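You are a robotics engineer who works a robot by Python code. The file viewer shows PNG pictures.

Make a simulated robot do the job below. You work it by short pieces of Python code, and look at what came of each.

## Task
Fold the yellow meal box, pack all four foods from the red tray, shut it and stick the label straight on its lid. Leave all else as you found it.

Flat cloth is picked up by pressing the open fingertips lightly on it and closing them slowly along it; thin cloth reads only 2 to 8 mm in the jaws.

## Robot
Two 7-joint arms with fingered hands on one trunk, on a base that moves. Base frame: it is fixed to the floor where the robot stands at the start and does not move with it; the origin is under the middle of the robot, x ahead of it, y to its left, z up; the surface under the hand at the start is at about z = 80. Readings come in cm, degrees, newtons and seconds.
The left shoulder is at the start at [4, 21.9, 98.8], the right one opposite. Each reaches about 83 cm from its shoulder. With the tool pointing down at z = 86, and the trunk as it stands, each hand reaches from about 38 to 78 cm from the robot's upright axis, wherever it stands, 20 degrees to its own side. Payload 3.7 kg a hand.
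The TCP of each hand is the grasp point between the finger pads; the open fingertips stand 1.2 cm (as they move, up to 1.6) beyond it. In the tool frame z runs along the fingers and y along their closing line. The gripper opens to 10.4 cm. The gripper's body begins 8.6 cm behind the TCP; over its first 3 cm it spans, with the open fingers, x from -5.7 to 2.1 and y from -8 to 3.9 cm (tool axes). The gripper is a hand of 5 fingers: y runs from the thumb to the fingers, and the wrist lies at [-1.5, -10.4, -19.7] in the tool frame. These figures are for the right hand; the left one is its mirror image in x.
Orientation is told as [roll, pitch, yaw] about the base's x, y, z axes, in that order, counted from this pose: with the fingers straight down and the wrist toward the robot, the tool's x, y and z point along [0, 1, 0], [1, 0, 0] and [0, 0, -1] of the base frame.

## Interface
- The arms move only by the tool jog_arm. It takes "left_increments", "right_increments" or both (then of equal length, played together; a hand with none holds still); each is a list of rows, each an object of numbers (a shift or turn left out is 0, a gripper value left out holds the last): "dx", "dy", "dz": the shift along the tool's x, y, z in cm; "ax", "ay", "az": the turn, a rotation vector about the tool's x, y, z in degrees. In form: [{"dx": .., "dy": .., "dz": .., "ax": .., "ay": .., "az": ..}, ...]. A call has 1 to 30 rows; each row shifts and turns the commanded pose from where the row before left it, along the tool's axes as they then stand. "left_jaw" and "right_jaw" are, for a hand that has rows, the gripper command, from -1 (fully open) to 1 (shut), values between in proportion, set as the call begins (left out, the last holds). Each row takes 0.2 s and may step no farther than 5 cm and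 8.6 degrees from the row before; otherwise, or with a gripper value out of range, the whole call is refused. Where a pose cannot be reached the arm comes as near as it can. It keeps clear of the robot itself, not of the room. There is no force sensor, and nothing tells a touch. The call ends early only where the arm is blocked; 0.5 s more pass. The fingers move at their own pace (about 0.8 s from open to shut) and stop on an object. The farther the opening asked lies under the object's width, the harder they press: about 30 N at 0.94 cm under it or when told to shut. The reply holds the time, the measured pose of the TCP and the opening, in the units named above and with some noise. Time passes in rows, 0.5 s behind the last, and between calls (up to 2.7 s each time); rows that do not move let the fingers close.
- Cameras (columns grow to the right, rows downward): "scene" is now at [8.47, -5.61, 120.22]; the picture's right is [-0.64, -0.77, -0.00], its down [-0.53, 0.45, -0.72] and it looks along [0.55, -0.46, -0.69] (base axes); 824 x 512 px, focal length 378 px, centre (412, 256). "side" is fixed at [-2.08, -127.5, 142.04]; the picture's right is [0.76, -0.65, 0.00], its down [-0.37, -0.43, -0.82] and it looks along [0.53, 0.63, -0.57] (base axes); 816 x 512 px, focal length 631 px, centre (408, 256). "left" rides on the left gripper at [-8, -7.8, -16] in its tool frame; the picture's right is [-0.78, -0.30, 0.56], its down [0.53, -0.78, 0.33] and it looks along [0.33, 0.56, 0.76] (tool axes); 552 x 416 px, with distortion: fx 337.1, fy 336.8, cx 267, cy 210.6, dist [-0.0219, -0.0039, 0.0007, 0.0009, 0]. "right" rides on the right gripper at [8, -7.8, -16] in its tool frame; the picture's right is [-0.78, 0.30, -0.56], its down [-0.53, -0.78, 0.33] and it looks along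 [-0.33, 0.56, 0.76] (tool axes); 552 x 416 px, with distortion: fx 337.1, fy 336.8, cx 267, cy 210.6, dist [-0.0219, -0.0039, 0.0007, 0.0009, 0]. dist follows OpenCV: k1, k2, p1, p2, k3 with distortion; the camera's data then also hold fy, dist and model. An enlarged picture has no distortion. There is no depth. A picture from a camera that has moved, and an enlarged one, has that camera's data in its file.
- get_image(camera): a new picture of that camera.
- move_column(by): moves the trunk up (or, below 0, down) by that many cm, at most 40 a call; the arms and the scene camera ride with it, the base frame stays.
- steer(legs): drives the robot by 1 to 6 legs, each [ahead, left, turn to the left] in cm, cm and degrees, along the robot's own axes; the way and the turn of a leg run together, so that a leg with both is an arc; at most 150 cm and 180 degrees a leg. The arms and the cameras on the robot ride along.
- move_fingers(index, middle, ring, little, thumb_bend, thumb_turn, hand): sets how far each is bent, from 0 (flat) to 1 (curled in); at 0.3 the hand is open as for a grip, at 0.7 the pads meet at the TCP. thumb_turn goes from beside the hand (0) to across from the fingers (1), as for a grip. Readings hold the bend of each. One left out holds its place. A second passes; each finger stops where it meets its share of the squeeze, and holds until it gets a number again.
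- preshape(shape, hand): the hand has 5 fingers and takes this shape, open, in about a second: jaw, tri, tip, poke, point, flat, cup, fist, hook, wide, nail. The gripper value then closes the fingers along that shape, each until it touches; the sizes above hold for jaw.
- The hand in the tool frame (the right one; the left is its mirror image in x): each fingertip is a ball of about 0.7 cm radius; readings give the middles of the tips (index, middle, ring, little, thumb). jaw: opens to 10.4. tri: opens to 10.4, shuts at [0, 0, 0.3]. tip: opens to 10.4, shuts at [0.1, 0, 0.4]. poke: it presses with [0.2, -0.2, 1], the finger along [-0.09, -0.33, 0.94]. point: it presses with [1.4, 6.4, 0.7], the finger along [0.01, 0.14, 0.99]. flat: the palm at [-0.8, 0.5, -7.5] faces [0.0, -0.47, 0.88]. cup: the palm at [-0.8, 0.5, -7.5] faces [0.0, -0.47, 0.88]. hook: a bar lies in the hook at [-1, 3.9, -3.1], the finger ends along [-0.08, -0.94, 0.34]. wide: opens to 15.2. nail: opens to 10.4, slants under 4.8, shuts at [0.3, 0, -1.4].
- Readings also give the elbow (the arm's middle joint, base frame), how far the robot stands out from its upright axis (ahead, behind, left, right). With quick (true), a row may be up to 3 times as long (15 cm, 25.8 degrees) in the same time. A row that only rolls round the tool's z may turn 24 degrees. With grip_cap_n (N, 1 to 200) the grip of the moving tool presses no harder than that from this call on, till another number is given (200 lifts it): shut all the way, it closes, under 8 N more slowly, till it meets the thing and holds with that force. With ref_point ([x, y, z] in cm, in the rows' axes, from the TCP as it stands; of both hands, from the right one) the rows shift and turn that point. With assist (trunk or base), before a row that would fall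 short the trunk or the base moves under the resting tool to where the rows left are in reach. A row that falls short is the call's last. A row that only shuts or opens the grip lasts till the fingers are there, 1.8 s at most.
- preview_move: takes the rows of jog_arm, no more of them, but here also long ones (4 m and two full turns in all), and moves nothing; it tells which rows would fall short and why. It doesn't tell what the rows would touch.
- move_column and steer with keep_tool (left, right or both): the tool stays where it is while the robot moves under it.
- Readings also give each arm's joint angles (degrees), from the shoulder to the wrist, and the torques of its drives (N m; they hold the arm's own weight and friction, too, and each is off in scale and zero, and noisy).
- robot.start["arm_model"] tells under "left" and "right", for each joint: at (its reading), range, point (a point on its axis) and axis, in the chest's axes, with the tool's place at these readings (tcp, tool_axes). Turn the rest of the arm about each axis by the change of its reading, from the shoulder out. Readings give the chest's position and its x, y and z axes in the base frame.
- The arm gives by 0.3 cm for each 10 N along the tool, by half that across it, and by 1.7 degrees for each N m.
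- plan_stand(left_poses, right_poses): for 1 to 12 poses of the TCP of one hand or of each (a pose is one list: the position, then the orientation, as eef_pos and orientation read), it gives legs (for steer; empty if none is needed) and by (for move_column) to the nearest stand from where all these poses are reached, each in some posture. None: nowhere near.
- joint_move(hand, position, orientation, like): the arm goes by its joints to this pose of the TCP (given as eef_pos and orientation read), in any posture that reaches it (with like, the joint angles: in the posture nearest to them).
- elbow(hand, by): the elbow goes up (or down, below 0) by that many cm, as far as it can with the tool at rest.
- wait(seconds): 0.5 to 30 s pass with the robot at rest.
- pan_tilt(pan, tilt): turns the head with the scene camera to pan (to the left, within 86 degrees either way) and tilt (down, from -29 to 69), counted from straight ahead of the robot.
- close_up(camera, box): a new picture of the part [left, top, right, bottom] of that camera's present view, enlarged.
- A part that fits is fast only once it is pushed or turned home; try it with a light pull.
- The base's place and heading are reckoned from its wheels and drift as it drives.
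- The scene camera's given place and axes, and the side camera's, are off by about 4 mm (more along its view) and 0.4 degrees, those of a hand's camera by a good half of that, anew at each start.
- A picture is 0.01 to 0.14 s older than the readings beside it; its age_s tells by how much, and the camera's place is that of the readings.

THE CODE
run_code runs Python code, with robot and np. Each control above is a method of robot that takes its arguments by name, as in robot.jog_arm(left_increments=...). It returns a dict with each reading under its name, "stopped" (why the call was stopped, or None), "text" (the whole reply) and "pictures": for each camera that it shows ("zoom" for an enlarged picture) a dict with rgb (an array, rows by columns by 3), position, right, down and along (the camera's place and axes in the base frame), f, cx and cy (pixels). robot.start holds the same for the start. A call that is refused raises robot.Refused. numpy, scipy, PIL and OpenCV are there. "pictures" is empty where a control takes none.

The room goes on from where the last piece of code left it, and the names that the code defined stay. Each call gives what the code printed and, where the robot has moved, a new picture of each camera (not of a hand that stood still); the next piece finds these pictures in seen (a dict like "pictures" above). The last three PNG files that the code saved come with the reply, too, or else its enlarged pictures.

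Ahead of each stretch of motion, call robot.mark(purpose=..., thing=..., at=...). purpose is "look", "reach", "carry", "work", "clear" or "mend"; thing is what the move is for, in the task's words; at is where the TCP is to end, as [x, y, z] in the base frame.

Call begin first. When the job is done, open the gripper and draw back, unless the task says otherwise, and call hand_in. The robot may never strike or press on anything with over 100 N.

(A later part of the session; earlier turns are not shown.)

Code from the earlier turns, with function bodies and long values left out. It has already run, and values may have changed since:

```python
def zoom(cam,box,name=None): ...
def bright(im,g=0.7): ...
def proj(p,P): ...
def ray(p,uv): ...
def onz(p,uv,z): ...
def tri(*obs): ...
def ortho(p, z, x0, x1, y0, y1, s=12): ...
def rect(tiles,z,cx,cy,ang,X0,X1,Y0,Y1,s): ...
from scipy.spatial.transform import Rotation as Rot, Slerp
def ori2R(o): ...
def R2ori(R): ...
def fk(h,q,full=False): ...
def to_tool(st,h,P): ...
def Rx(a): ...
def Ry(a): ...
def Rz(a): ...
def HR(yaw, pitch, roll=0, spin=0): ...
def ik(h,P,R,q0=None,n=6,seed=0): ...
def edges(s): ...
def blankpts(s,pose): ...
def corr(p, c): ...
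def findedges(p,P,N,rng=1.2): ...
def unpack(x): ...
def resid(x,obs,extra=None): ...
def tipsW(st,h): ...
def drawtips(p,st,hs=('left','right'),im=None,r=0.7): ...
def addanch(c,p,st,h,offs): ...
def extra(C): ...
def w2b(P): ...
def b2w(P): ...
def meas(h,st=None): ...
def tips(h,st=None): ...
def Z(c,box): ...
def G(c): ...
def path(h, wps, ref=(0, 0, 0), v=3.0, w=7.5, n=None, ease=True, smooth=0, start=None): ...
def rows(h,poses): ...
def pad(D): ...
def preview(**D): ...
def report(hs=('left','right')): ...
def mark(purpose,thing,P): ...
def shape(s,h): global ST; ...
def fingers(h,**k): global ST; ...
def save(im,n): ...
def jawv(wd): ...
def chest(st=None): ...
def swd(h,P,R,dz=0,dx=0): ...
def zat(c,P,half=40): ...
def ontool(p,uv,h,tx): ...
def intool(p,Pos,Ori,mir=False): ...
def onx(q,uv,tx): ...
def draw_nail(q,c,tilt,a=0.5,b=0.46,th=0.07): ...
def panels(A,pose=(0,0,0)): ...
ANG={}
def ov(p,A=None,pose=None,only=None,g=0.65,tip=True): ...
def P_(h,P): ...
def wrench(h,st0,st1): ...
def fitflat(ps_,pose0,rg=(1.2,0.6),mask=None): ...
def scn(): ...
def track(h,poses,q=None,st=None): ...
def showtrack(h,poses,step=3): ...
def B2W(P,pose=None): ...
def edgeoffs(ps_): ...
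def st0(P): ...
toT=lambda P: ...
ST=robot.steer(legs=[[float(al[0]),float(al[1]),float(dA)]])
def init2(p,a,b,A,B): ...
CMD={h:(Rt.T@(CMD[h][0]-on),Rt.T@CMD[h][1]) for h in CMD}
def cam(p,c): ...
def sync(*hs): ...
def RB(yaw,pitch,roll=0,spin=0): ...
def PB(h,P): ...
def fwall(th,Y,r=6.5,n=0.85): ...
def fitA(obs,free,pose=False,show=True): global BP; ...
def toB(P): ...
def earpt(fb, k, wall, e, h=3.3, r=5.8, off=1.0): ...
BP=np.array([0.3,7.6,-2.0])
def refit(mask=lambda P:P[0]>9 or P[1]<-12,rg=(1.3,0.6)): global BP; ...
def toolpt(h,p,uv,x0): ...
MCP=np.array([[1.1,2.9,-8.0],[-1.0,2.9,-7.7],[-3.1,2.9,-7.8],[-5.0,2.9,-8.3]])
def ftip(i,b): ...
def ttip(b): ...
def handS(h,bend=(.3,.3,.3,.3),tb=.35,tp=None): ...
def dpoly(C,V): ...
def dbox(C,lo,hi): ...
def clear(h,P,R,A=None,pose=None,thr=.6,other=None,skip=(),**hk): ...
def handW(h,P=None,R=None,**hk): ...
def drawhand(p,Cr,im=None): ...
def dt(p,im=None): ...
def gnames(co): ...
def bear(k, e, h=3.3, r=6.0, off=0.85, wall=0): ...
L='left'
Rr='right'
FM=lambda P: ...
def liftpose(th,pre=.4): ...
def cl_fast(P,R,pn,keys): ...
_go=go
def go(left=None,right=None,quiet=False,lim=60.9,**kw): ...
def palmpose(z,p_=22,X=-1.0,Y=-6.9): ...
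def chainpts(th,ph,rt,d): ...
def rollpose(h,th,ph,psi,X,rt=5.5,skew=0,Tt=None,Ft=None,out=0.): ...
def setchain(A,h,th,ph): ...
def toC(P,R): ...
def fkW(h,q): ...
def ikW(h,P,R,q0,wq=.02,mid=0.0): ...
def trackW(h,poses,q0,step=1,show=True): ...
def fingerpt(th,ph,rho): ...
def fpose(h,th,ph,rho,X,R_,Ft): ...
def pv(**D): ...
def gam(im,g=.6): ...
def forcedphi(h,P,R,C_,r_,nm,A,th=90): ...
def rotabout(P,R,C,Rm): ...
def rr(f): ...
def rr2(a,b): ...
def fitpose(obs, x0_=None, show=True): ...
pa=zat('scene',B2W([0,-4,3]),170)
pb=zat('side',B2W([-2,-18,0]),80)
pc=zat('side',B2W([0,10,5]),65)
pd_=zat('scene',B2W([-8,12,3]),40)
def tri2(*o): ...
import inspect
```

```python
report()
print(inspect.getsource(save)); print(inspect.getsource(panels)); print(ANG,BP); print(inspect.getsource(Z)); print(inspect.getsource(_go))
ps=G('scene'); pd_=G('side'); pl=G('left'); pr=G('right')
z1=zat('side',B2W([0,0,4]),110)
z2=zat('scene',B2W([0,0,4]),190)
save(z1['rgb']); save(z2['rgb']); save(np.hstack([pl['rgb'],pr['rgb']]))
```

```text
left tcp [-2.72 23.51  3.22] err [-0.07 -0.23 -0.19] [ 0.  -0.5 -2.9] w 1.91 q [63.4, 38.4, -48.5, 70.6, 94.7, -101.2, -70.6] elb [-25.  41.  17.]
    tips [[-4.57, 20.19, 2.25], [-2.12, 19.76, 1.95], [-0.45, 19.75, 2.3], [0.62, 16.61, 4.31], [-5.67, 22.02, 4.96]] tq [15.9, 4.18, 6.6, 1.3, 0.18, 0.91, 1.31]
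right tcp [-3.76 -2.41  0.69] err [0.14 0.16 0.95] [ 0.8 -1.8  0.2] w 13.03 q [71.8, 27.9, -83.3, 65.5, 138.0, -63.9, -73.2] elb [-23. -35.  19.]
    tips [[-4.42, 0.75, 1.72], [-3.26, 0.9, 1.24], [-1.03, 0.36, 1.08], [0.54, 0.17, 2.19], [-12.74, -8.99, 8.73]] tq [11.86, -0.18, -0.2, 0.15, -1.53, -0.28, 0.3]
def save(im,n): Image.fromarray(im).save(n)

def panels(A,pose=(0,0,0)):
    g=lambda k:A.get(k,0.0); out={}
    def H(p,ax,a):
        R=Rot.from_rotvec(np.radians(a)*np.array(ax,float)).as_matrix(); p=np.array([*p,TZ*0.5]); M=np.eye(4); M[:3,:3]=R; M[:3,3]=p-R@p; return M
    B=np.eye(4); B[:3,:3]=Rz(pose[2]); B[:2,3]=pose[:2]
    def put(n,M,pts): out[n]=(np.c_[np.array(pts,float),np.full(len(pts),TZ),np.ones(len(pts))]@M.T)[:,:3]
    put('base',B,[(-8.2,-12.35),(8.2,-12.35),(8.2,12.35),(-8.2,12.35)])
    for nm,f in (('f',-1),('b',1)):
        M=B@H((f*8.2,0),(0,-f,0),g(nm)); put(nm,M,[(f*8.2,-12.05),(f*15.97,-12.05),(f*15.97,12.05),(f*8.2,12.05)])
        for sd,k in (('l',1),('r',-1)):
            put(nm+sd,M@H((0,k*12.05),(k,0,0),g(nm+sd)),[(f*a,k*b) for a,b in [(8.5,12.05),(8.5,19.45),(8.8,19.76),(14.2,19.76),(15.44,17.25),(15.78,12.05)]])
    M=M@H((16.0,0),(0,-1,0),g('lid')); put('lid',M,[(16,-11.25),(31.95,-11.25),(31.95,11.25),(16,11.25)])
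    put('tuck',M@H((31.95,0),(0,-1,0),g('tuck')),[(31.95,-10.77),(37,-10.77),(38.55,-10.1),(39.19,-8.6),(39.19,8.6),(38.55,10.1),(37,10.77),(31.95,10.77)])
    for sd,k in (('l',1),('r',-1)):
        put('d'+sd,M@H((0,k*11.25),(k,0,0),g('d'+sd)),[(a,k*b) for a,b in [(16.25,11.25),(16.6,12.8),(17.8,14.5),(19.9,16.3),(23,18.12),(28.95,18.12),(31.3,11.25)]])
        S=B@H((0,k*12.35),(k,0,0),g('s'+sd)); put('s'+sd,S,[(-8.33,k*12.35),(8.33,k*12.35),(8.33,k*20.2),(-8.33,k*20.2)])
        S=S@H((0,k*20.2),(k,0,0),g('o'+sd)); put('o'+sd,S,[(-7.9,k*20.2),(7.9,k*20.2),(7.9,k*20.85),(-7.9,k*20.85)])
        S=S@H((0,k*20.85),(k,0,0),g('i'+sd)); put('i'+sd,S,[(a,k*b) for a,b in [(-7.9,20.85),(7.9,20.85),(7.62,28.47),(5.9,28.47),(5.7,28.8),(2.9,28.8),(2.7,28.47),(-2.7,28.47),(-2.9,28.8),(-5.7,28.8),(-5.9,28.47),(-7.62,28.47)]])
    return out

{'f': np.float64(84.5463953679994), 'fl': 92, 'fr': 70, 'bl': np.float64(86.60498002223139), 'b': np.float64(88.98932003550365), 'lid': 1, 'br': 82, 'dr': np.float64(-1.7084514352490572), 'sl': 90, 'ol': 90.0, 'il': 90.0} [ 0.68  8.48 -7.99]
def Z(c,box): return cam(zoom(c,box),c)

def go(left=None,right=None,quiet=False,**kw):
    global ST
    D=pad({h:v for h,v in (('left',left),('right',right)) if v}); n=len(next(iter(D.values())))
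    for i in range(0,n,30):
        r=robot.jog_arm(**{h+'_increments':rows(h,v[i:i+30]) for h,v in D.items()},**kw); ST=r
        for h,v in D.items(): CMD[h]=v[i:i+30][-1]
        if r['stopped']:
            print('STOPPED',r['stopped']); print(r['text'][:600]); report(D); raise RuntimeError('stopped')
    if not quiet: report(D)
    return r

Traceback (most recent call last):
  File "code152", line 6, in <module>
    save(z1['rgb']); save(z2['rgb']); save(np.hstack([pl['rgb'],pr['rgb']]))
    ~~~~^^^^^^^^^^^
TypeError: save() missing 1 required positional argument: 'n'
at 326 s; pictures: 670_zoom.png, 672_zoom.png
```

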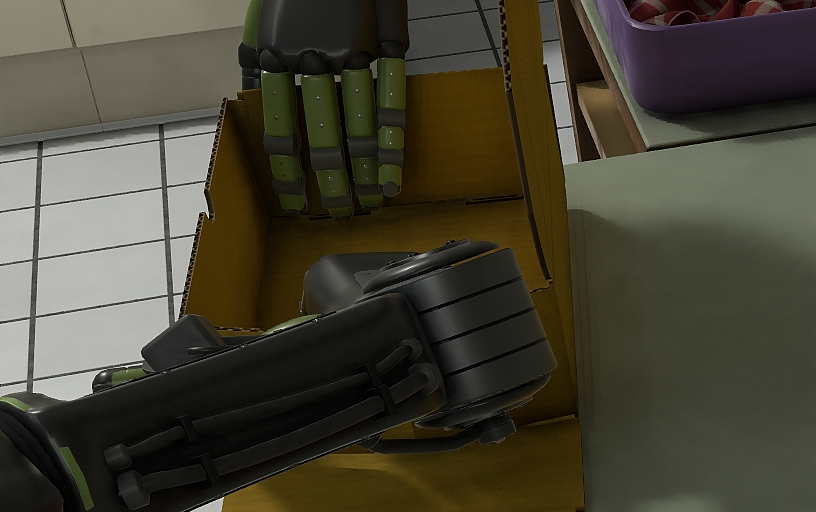

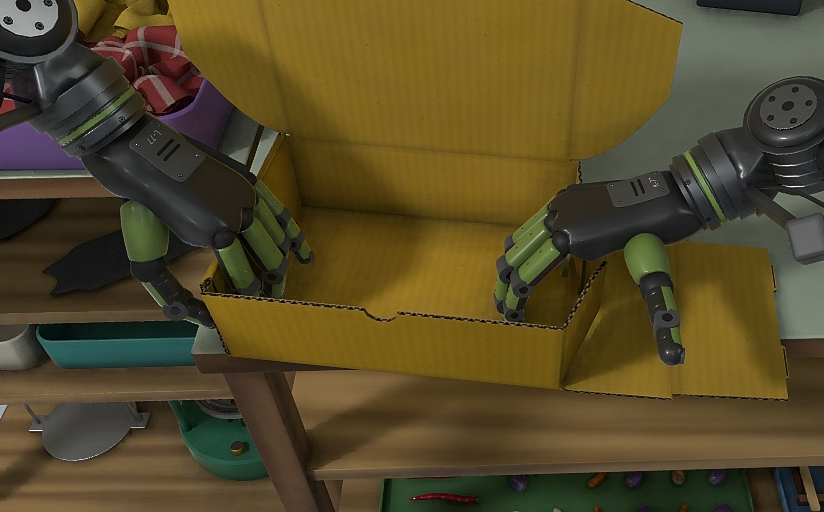

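```python
z1=zat('side',B2W([0,11.5,3]),50)
z3=zat('side',B2W([4.3,11.5,0.8]),17)
save(gam(z1['rgb'],.6) if 'gam' in globals() else z1['rgb'],'a.png'); save(bright(z3['rgb'],.6),'b.png'); save(np.hstack([bright(pl['rgb'],.7),bright(pr['rgb'],.7)]),'c.png')
```

```text
at 326 s; pictures: a.png, b.png, c.png
```

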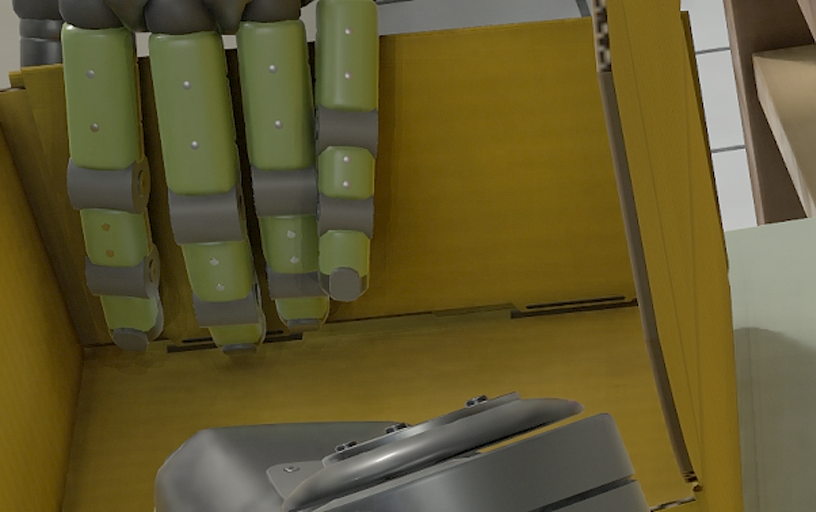

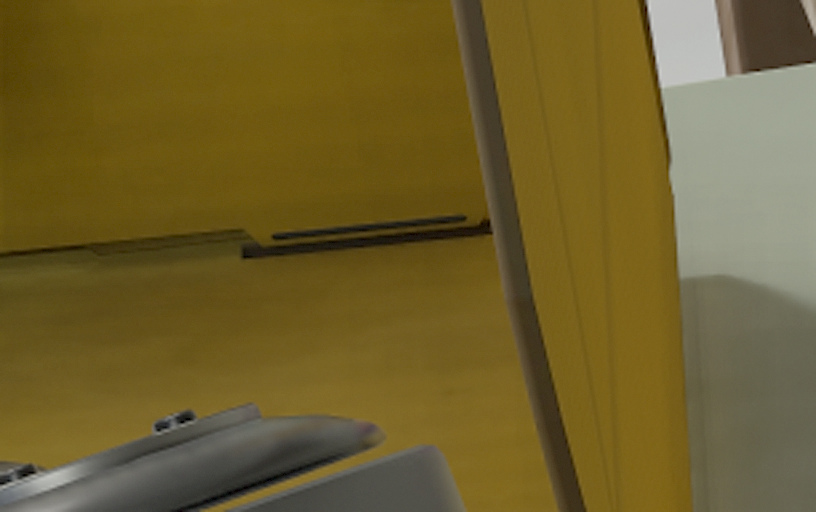

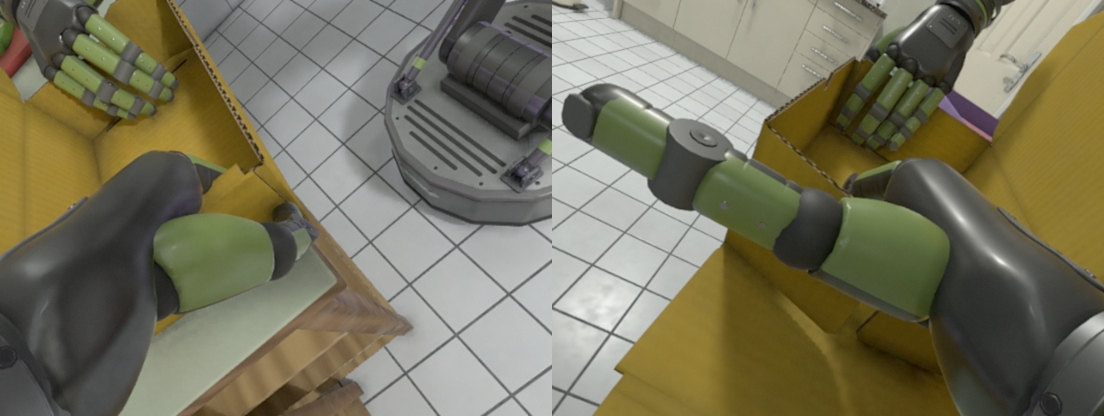

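```python
P,R=meas(L); print(ST['left_bend'],ST['left_fingertips'])
print(clear(L,P,R,thr=3.0,tp=np.array(ST['left_fingertips'])))
```

```text
[0.45, 0.46, 0.5, 0.28, 0.95, 0.54] [[-1.01, 3.72, 0.74], [1.5, 3.63, 0.81], [3.09, 3.24, 0.34], [4.6, 5.88, -2.07], [-2.72, 1.94, -1.67]]
{'base:index': 2.19, 'base:indextip': 1.13, 'base:middle': 1.86, 'base:middletip': 0.83, 'base:ring': 2.15, 'base:ringtip': 1.18, 'f:index': 0.74, 'f:indextip': 0.58, 'f:thumb1': 0.95, 'f:thumb': 0.15, 'f:thumbtip': -0.25, 'fl:index': -0.06, 'fl:indextip': 0.15, 'fl:middle': -0.03, 'fl:middletip': 0.15, 'fl:ring': -0.12, 'fl:ringtip': -0.14, 'fl:little': 1.58, 'fl:littletip': 2.77, 'fl:thenar': 2.52, 'fl:thumb1': 0.8, 'fl:thumb': 0.13, 'fl:thumbtip': -0.2, 'fl:palm': 1.99, 'bl:ring': 2.32, 'bl:ringtip': 2.65, 'bl:little': 2.61, 'sl:index': 0.33, 'sl:indextip': 0.5, 'sl:middle': 0.44, 'sl:middletip': 0.59, 'sl:ring': 0.38, 'sl:ringtip': 0.36, 'sl:little': 1.6, 'sl:thenar': 2.07, 'sl:thumb1': 0.45, 'sl:thumb': -0.2, 'sl:thumbtip': -0.52, 'sl:palm': 1.63, 'ol:index': -0.17, 'ol:middle': 0.03, 'ol:ring': 0.06, 'ol:little': 1.22, 'ol:thenar': 2.05, 'ol:thumb1': 0.74, 'ol:thumb': 0.98, 'ol:thumbtip': 2.07, 'ol:palm': 1.71, 'il:index': -0.04, 'il:indextip': 0.13, 'il:middle': 0.07, 'il:middletip': 0.22, 'il:ring': 0.01, 'il:ringtip': -0.01, 'il:little': 1.27, 'il:littletip': 2.96, 'il:thenar': 2.38, 'il:thumb1': 0.82, 'il:thumb': 0.19, 'il:thumbtip': -0.05, 'il:palm': 1.58, 'table:index': 2.61, 'table:indextip': 1.55, 'table:middle': 2.28, 'table:middletip': 1.25, 'table:ring': 2.57, 'table:ringtip': 1.6}
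at 326 s; pictures: none, as the robot has not moved
```

```python
P,R=CMD[L]; Pn=P+np.array([0,0,-1.5])
mark('work','yellow meal box: left tabs',Pn)
ps_=path(L,[(Pn,R)],n=3,ease=False)
print(pv(left=ps_))
go(left=ps_)
z1=zat('side',B2W([0,11.5,3]),50)
z3=zat('side',B2W([4.3,11.5,0.4]),17)
z2=zat('scene',B2W([0,0,4]),190)
save(gam(z1['rgb'],.6),'a.png'); save(bright(z3['rgb'],.6),'b.png'); save(z2['rgb'],'c.png')
```

```text
3 every row is in reach
left tcp [-2.75 23.76  2.32] err [-0.1   0.02  0.41] [-1.  -0.3 -3.1] w 2.0 q [62.3, 38.3, -48.2, 69.4, 95.0, -100.4, -72.4] elb [-25.  40.  17.]
    tips [[-4.61, 20.43, 1.42], [-2.3, 20.08, 1.16], [-0.5, 19.89, 1.53], [0.57, 16.86, 3.52], [-5.72, 22.37, 4.17]] tq [10.61, 3.75, 4.31, -0.08, -1.27, 1.56, 1.18]
at 327 s; pictures: scene, left, side, a.png, b.png, c.png
```

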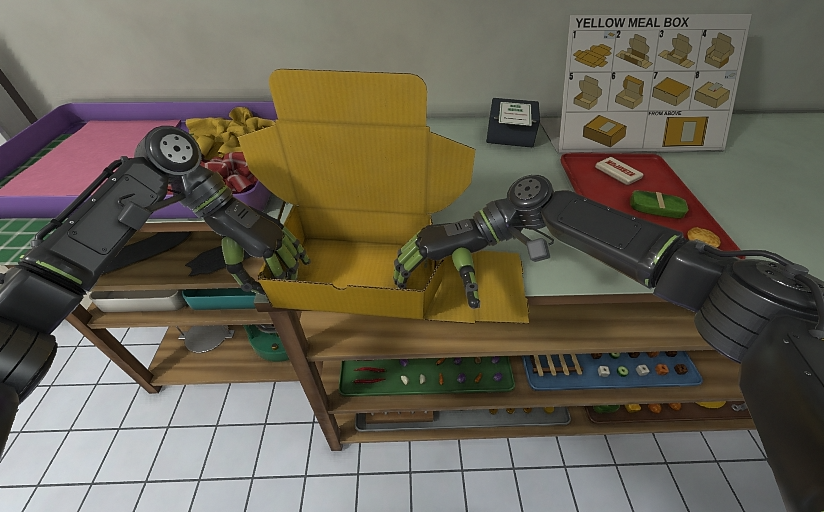

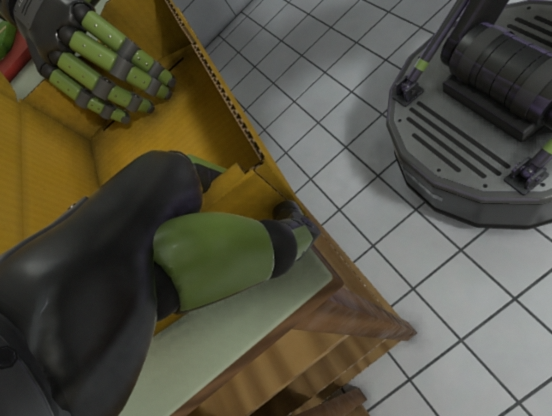

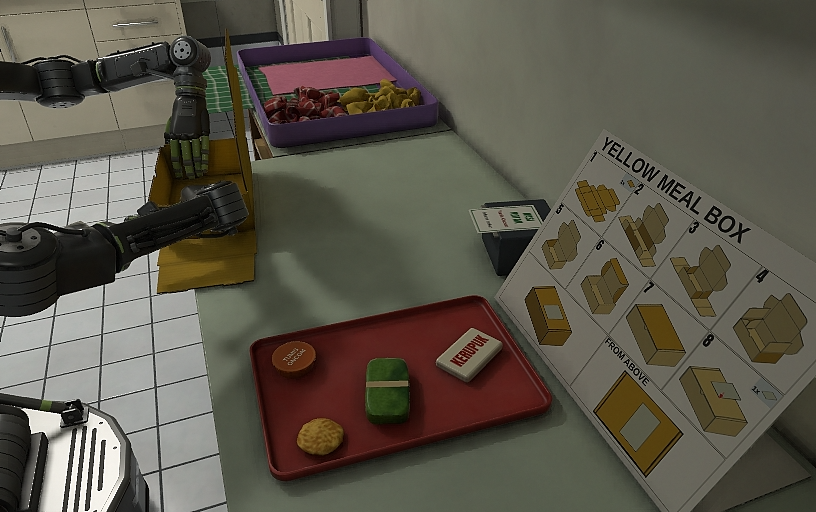

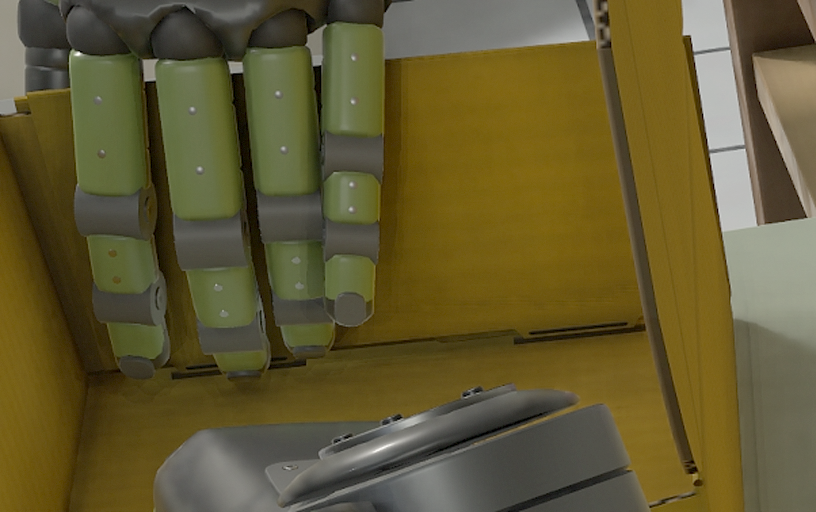

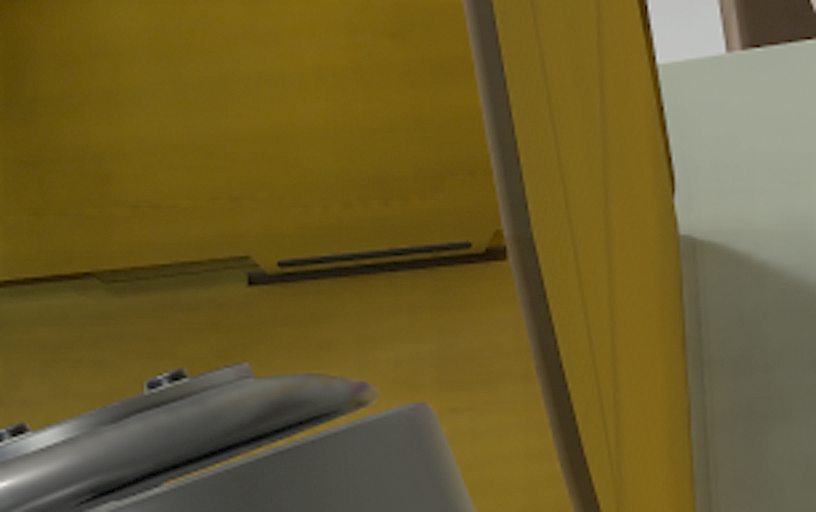

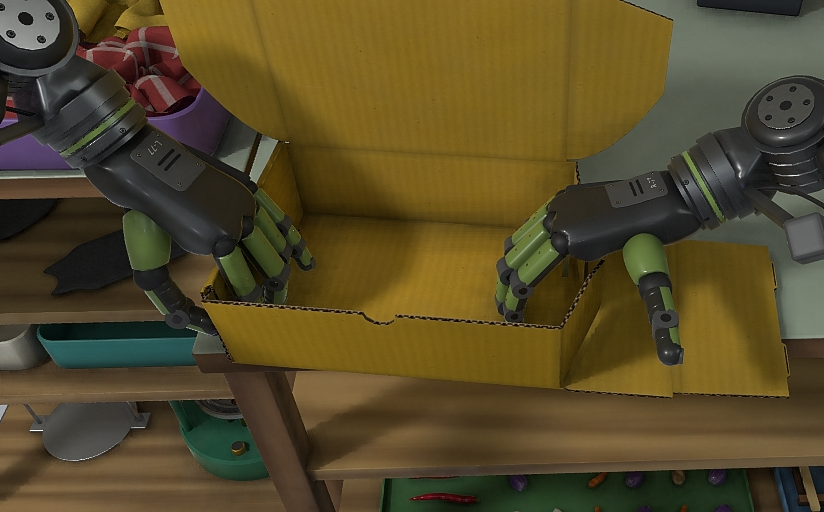

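```python
za=zat('scene',B2W([-8,12,7.5]),30)
zb=zat('left',B2W([-8,12,7.8]),50)
zc=zat('right',B2W([-5,12,5]),70)
save(bright(za['rgb'],.7),'a.png'); save(bright(zb['rgb'],.7),'b.png'); save(bright(zc['rgb'],.7),'c.png')
```

```text
at 327 s; pictures: a.png, b.png, c.png
```

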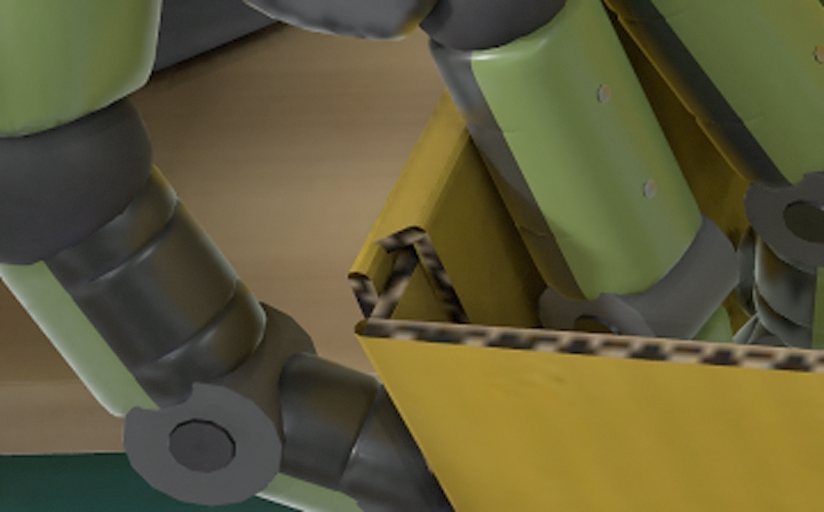

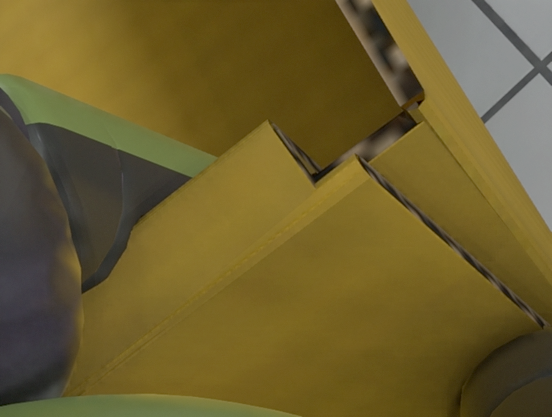

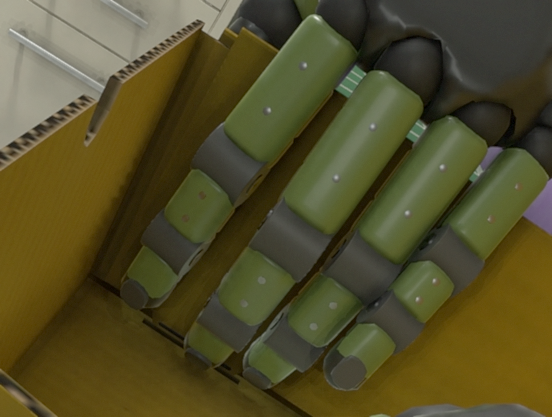

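```python
P,R=meas(Rr); print('R',clear(Rr,P,R,thr=.8,tp=np.array(ST['right_fingertips'])))
Rb=RB(0,0)@HR(0,0).T
P,R=meas(L); tp=np.array(ST['left_fingertips']); print(tp, ST['left_bend'])
print([toB(t).round(2).tolist() for t in tips(L)])
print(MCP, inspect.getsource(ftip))
tp2=tp.copy()
for i,b in ((1,.15),(2,.15),(3,.15)):
    t=ftip(i,b).copy(); t[0]*=-1; tp2[i]=t
print(tp2)
for a in (0,8,12,15,18):
    Rn=Rot.from_rotvec(Rb[:,1]*np.radians(a)).as_matrix()@R
    Pn=P+R@tp[0]-Rn@tp[0]
    c=clear(L,Pn,Rn,thr=1.0,tp=tp2)
    print(a,round(swd(L,Pn,Rn),1),{k:v for k,v in c.items() if k.split(':')[0] in('ol','base','dl','lid','f','b')},[toB(Pn+Rn@t).round(1).tolist() for t in tp2])
```

```text
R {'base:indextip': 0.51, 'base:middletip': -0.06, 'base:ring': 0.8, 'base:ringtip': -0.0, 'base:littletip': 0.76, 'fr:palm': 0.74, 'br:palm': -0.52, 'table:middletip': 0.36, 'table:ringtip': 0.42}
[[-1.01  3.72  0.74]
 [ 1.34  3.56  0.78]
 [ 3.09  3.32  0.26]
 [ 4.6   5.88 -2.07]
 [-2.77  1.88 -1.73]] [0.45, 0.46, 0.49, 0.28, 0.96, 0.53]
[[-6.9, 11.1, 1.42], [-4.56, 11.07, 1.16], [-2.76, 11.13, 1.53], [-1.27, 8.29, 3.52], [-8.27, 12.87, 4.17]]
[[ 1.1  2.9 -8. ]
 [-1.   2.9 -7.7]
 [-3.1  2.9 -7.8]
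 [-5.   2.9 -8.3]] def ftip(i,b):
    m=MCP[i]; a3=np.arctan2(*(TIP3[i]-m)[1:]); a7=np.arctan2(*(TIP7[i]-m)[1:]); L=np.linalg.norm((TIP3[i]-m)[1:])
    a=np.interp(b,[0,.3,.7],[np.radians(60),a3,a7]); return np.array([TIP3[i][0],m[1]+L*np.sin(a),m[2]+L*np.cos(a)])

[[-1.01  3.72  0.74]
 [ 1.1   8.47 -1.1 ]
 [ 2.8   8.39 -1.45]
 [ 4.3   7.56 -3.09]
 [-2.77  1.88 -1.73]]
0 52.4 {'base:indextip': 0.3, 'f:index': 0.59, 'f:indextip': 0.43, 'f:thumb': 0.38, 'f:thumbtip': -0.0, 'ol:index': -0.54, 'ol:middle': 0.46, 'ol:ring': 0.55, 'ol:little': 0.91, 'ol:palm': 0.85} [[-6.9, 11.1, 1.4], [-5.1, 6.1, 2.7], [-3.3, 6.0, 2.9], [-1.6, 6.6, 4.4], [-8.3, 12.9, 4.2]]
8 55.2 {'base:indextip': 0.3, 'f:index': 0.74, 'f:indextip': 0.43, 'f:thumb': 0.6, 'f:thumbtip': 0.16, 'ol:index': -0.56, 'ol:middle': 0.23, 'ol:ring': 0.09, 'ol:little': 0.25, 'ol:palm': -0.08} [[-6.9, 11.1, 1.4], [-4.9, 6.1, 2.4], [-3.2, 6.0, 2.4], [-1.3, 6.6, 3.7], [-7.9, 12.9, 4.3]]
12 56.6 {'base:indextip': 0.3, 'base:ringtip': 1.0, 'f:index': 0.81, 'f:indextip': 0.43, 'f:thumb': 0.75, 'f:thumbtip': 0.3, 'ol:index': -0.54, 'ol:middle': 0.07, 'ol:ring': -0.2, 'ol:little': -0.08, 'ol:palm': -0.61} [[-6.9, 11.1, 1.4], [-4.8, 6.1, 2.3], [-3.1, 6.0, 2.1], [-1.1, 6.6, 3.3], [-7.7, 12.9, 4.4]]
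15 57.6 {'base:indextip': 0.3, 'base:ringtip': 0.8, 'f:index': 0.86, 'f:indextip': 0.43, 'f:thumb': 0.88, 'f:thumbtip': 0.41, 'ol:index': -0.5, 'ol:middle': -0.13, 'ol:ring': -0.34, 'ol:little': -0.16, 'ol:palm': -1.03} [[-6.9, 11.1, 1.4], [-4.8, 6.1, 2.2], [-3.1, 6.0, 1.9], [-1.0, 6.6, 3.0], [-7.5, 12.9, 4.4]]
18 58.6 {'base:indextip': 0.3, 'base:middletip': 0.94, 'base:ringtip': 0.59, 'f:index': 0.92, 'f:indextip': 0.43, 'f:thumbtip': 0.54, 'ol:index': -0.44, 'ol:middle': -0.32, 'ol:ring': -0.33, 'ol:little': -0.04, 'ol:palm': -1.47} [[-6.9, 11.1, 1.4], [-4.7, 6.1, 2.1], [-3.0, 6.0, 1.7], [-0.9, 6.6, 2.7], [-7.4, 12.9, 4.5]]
at 327 s; pictures: none, as the robot has not moved
```

```python
P,R=CMD[L]; it=np.array([-1.01,3.72,.74])
Rn=Rot.from_rotvec(Rb[:,1]*np.radians(15)).as_matrix()@R
ref0=P+R@it
ps_=path(L,[(ref0+np.array([0,0,-0.5]),Rn)],ref=it,n=4,ease=False)
print(pv(left=ps_))
mark('work','yellow meal box: left tabs',ps_[-1][0])
fingers(L,middle=.13,ring=.1,little=.12)
report([L])
go(left=ps_)
z1=zat('side',B2W([0,11.5,3.5]),55)
za=zat('scene',B2W([-8,12,6.5]),45)
z3=zat('side',B2W([4.3,11.5,0.4]),17)
save(gam(z1['rgb'],.6),'a.png'); save(bright(z3['rgb'],.6),'b.png'); save(bright(za['rgb'],.7),'c.png')
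```

```text
4 every row is in reach
left [0.44, 0.23, 0.17, 0.1, 0.95, 0.53] [[-1.11, 3.95, 0.52], [1.55, 7.11, 0.38], [3.59, 7.75, -0.68], [4.9, 6.86, -2.86], [-2.77, 1.93, -1.78]]
left tcp [-2.72 23.8   2.24] err [-0.07  0.06  0.33] [ 0.2 -0.7 -1.9] w 1.99 q [62.4, 38.6, -48.4, 70.2, 94.0, -100.0, -70.9] elb [-25.  41.  17.]
    tips [[-4.64, 20.22, 1.46], [-2.67, 16.61, 1.06], [-0.73, 15.48, 1.86], [0.89, 15.85, 3.98], [-5.68, 22.26, 4.09]] tq [11.41, 1.65, 3.98, 0.41, -0.31, 2.01, 0.6]
left tcp [-2.43 23.71  2.03] err [ 0.02 -0.01  0.97] [-2.2 -6.1 -4. ] w 2.02 q [67.5, 30.8, -51.4, 53.1, 94.3, -108.3, -75.9] elb [-22.  37.  18.]
    tips [[-4.29, 20.59, 1.36], [-2.88, 15.5, 1.1], [-0.89, 14.64, 1.64], [1.52, 14.98, 3.39], [-5.11, 22.43, 4.23]] tq [5.82, 1.36, 0.45, -1.55, -1.72, 2.55, 2.52]
at 329 s; pictures: scene, left, side, a.png, b.png, c.png
```

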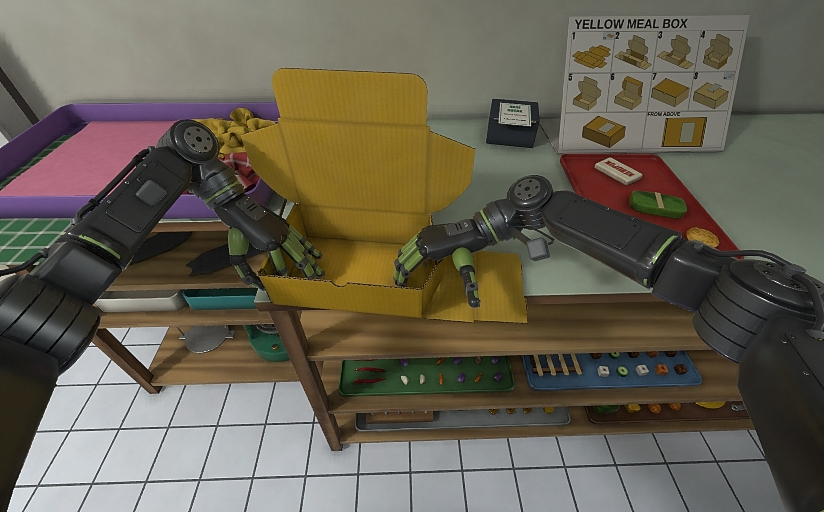

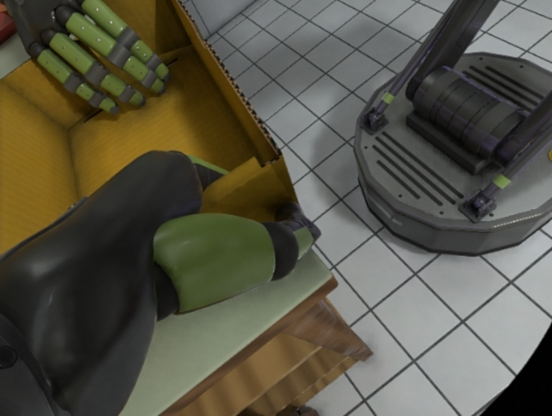

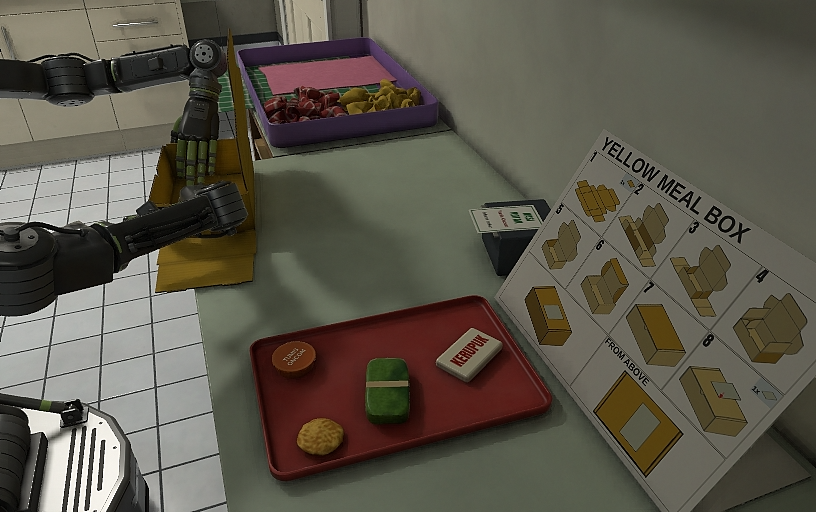

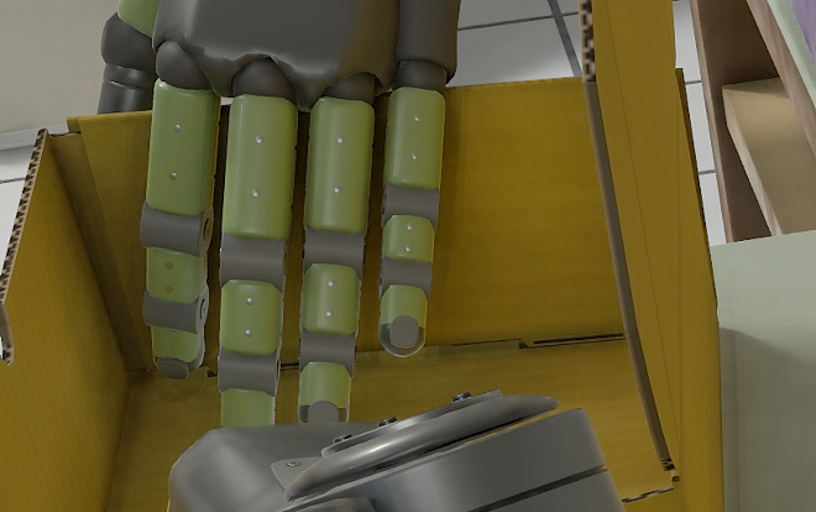

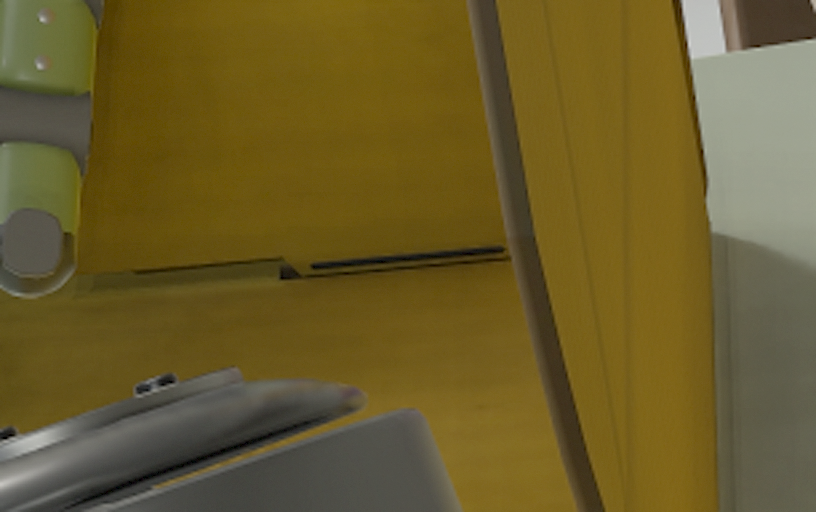

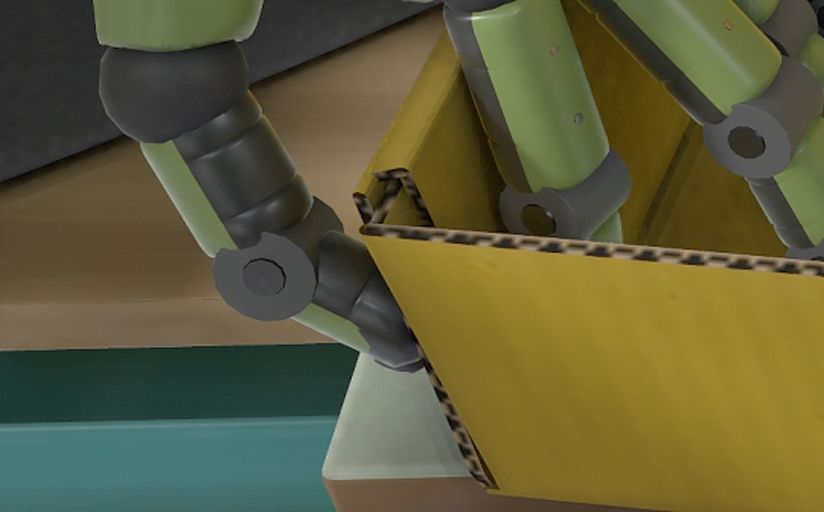

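```python
print(ST['left_bend'],ST['left_fingertips'])
zs=zat('scene',B2W([-8,0,4]),115)
save(bright(zs['rgb'],.7),'a.png')
zt=zat('scene',B2W([8,0,6]),115)
save(bright(zt['rgb'],.7),'b.png')
print(zs['f'],zt['f'])
save(ov(zs,only=['f','base','sl','sr','fr'],tip=False),'c.png')
```

```text
[0.45, 0.16, 0.1, 0.04, 0.93, 0.53] [[-0.86, 3.52, 0.7], [1.7, 8.09, 0.01], [3.64, 8.39, -1.07], [5.38, 7.34, -3.27], [-2.78, 1.78, -1.67]]
1351.5 1351.5
at 329 s; pictures: a.png, b.png, c.png
```

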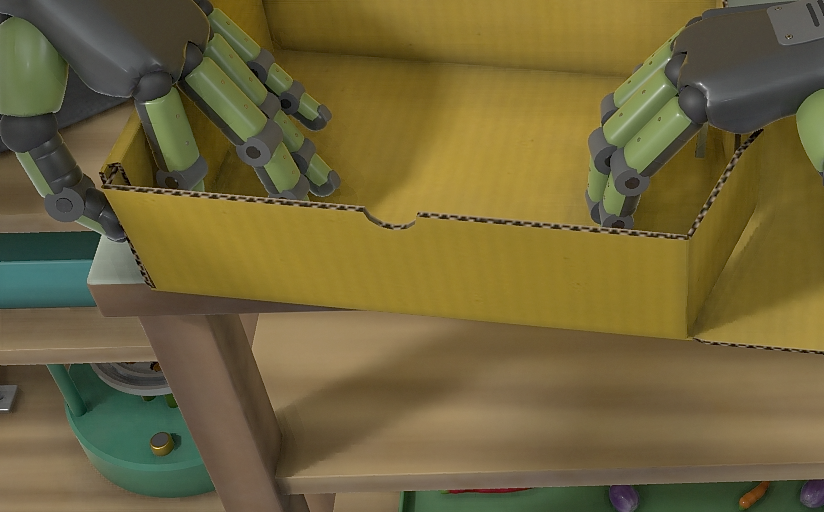

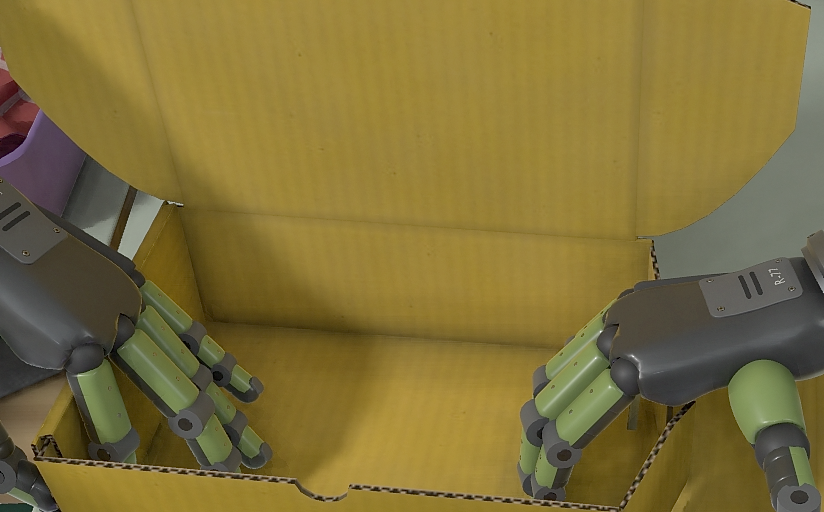

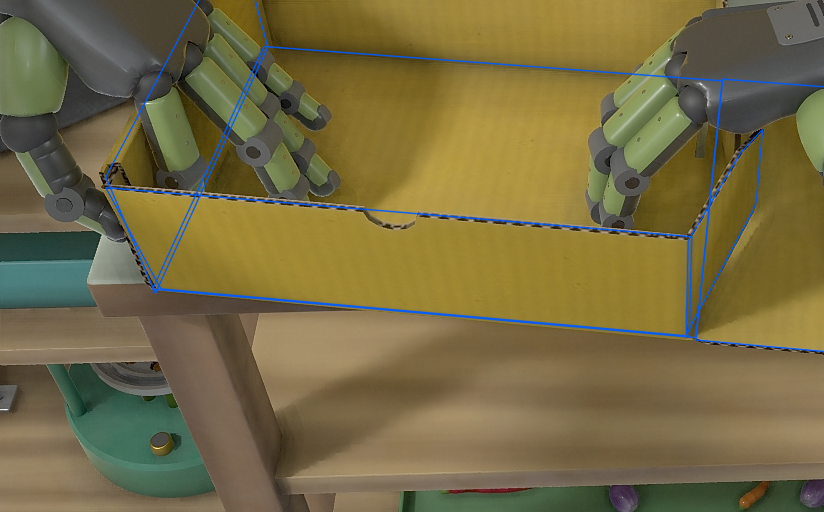

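```python
P,R=CMD[L]
Rn=Rot.from_rotvec(Rb[:,1]*np.radians(5)).as_matrix()@R
ref0=P+R@it
ps_=path(L,[(ref0+np.array([0,0,-0.5]),Rn)],ref=it,n=2,ease=False)
print(pv(left=ps_), swd(L,*ps_[-1]))
mark('work','yellow meal box: left tabs',ps_[-1][0])
fingers(L,middle=.03,ring=.03)
go(left=ps_)
z1=zat('side',B2W([0,11.5,3.5]),55)
za=zat('scene',B2W([-8,12,6.5]),45)
z3=zat('side',B2W([4.3,11.5,0.4]),17)
save(gam(z1['rgb'],.6),'a.png'); save(bright(z3['rgb'],.6),'b.png'); save(bright(za['rgb'],.7),'c.png')
```

```text
2 every row is in reach 59.788216579563596
left [0.45, 0.03, 0.04, 0.06, 0.93, 0.53] [[-0.86, 3.52, 0.7], [1.13, 10.16, -1.6], [3.19, 9.21, -1.68], [5.32, 7.09, -3.16], [-2.78, 1.78, -1.67]]
STOPPED stopped in row 2 (left hand): the arm was blocked; the commanded pose is now the measured one
clock: 331.0
left_eef_pos: [42.25, -3.88, 81.94]
left_orientation: [-14.1, 2.7, -125.8]
left_gripper_width: 2.16
left_shape: fingers
left_bend: [0.45, 0.03, 0.0, 0.07, 0.94, 0.52]
left_fingertips: [[-0.7, 3.64, 0.69], [1.13, 10.16, -1.6], [3.09, 9.91, -2.49], [5.37, 7.19, -3.12], [-2.83, 1.97, -1.82]]
left_joint angles: [69.2, 29.4, -51.3, 48.6, 93.4, -109.1, -79.6]
left_joint torques: [13.15, 1.97, 3.69, 1.26, 0.02, 1.07, 1.1]
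left_elbow: [27.28, 14.42, 98.68]
right_eef_pos: [30.48, -27.89, 80.55]
right_orientation: [12.4, -23.5, 69.5]
right_gripper_width: 13.0
right_shape: fingers
right_bend
left tcp [-0.76 24.25  1.92] err [1.64 0.55 1.48] [ -4.1 -11.3  -4.9] w 2.16 q [69.2, 29.4, -51.3, 48.6, 93.4, -109.1, -79.6] elb [-21.  36.  19.]
    tips [[-2.55, 21.01, 1.25], [-2.09, 14.02, 2.72], [0.01, 13.67, 3.11], [3.02, 15.65, 3.3], [-3.54, 22.87, 4.28]] tq [13.15, 1.97, 3.69, 1.26, 0.02, 1.07, 1.1]
Traceback (most recent call last):
  File "code160", line 8, in <module>
    go(left=ps_)
    ~~^^^^^^^^^^
  File "code105", line 11, in go
    r__=_go(left=left,right=right,quiet=quiet,**kw)
  File "code15", line 56, in go
    print('STOPPED',r['stopped']); print(r['text'][:600]); report(D); raise RuntimeError('stopped')
                                                                      ^^^^^^^^^^^^^^^^^^^^^^^^^^^^^
RuntimeError: stopped
at 331 s; pictures: scene, left, side
```

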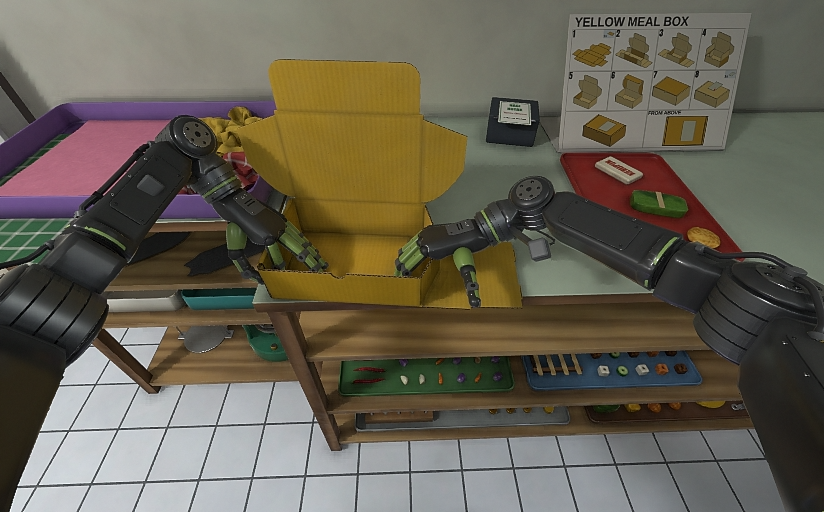

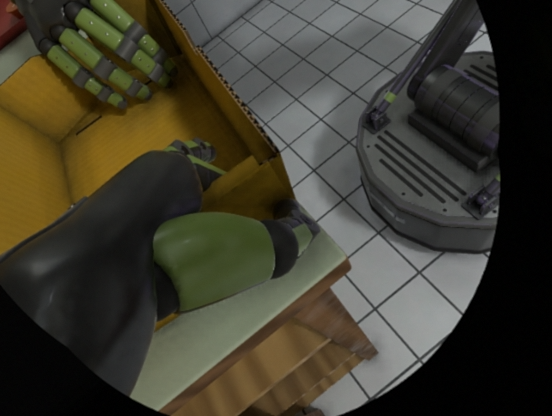

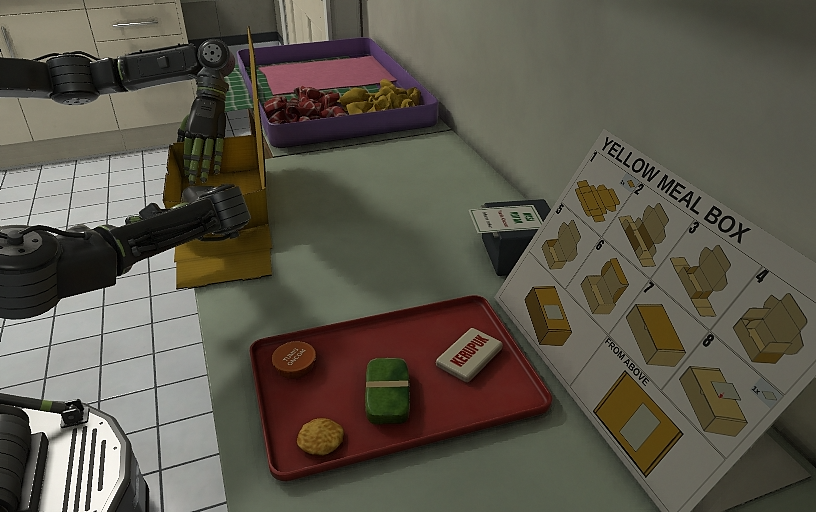

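```python
r_=robot.get_image(camera='scene'); print([k for k in r_.keys()][:40])
sync(L); report()
z1=zat('side',B2W([2,11.5,3.5]),55)
za=zat('scene',B2W([-6,12,6.5]),45)
z3=zat('side',B2W([6,12,0.4]),20)
save(gam(z1['rgb'],.6),'a.png'); save(bright(z3['rgb'],.6),'b.png'); save(bright(za['rgb'],.7),'c.png')
```

```text
['stopped', 'text', 'taken', 'pictures']
left tcp [-0.76 24.25  1.92] err [0. 0. 0.] [0. 0. 0.] w 2.16 q [69.2, 29.4, -51.3, 48.6, 93.4, -109.1, -79.6] elb [-21.  36.  19.]
    tips [[-2.55, 21.01, 1.25], [-2.09, 14.02, 2.72], [0.01, 13.67, 3.11], [3.02, 15.65, 3.3], [-3.54, 22.87, 4.28]] tq [13.15, 1.97, 3.69, 1.26, 0.02, 1.07, 1.1]
right tcp [-3.56 -2.34  0.53] err [0.34 0.23 0.79] [ 1.1 -0.8 -0.2] w 13.0 q [71.5, 27.6, -82.9, 64.6, 138.4, -64.5, -73.0] elb [-23. -35.  19.]
    tips [[-4.29, 0.73, 1.66], [-3.2, 0.79, 1.03], [-0.79, 0.2, 1.07], [1.42, 0.15, 1.72], [-12.4, -8.96, 8.72]] tq [19.38, 0.27, 2.98, 1.91, -0.29, -0.56, -0.04]
at 331 s; pictures: a.png, b.png, c.png
```

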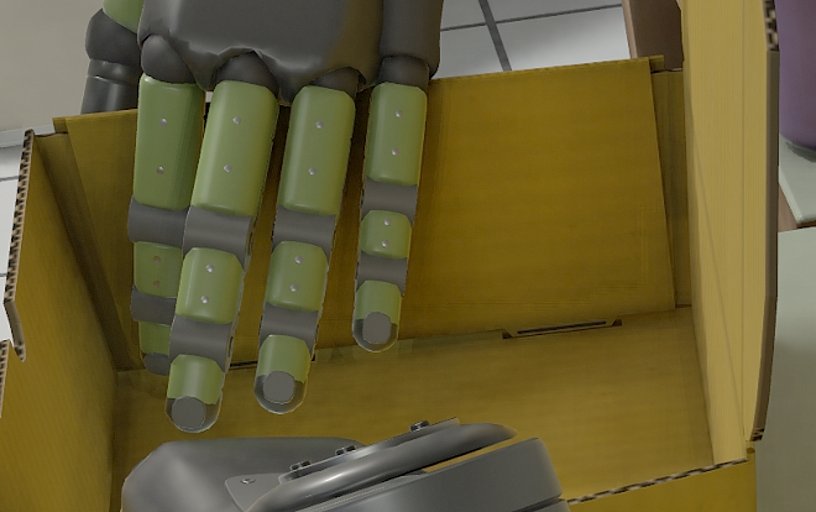

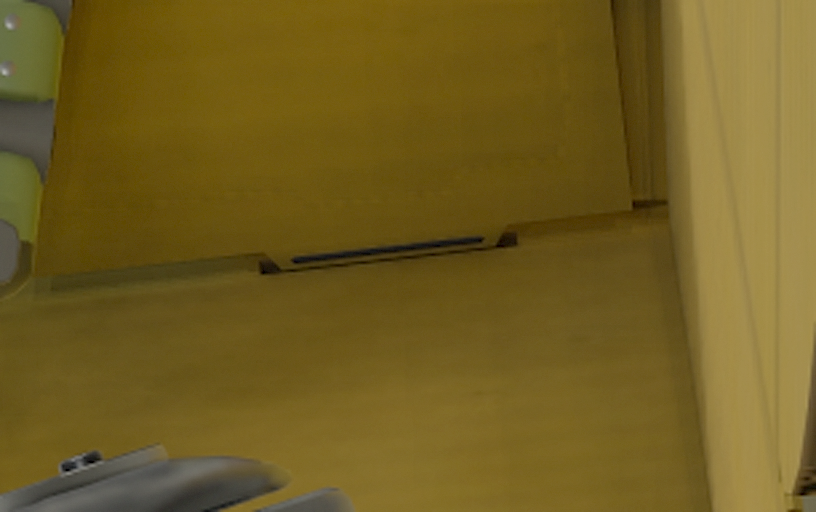

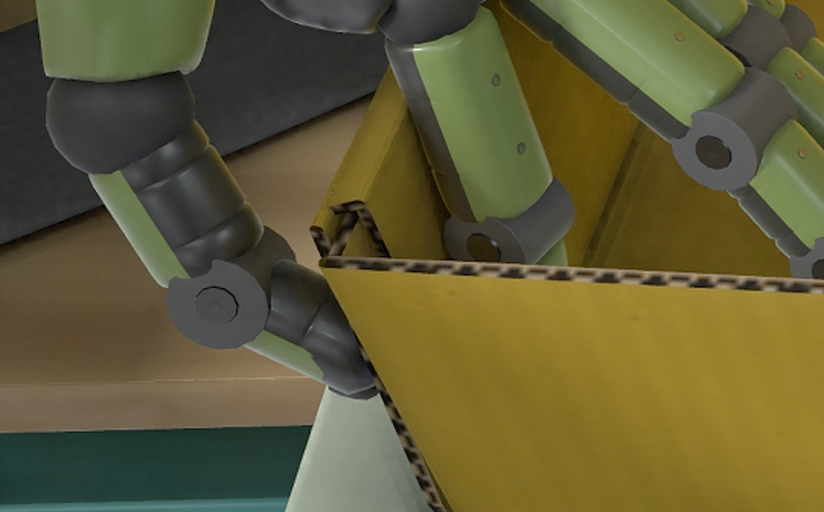

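```python
zs=zat('scene',B2W([-6,-4,4]),150)
save(bright(zs['rgb'],.7),'a.png')
zt=zat('side',B2W([2,-5,8]),150)
save(bright(zt['rgb'],.6),'b.png')
zu=zat('scene',B2W([10,0,18]),150)
save(bright(zu['rgb'],.7),'c.png')
```

```text
at 331 s; pictures: a.png, b.png, c.png
```

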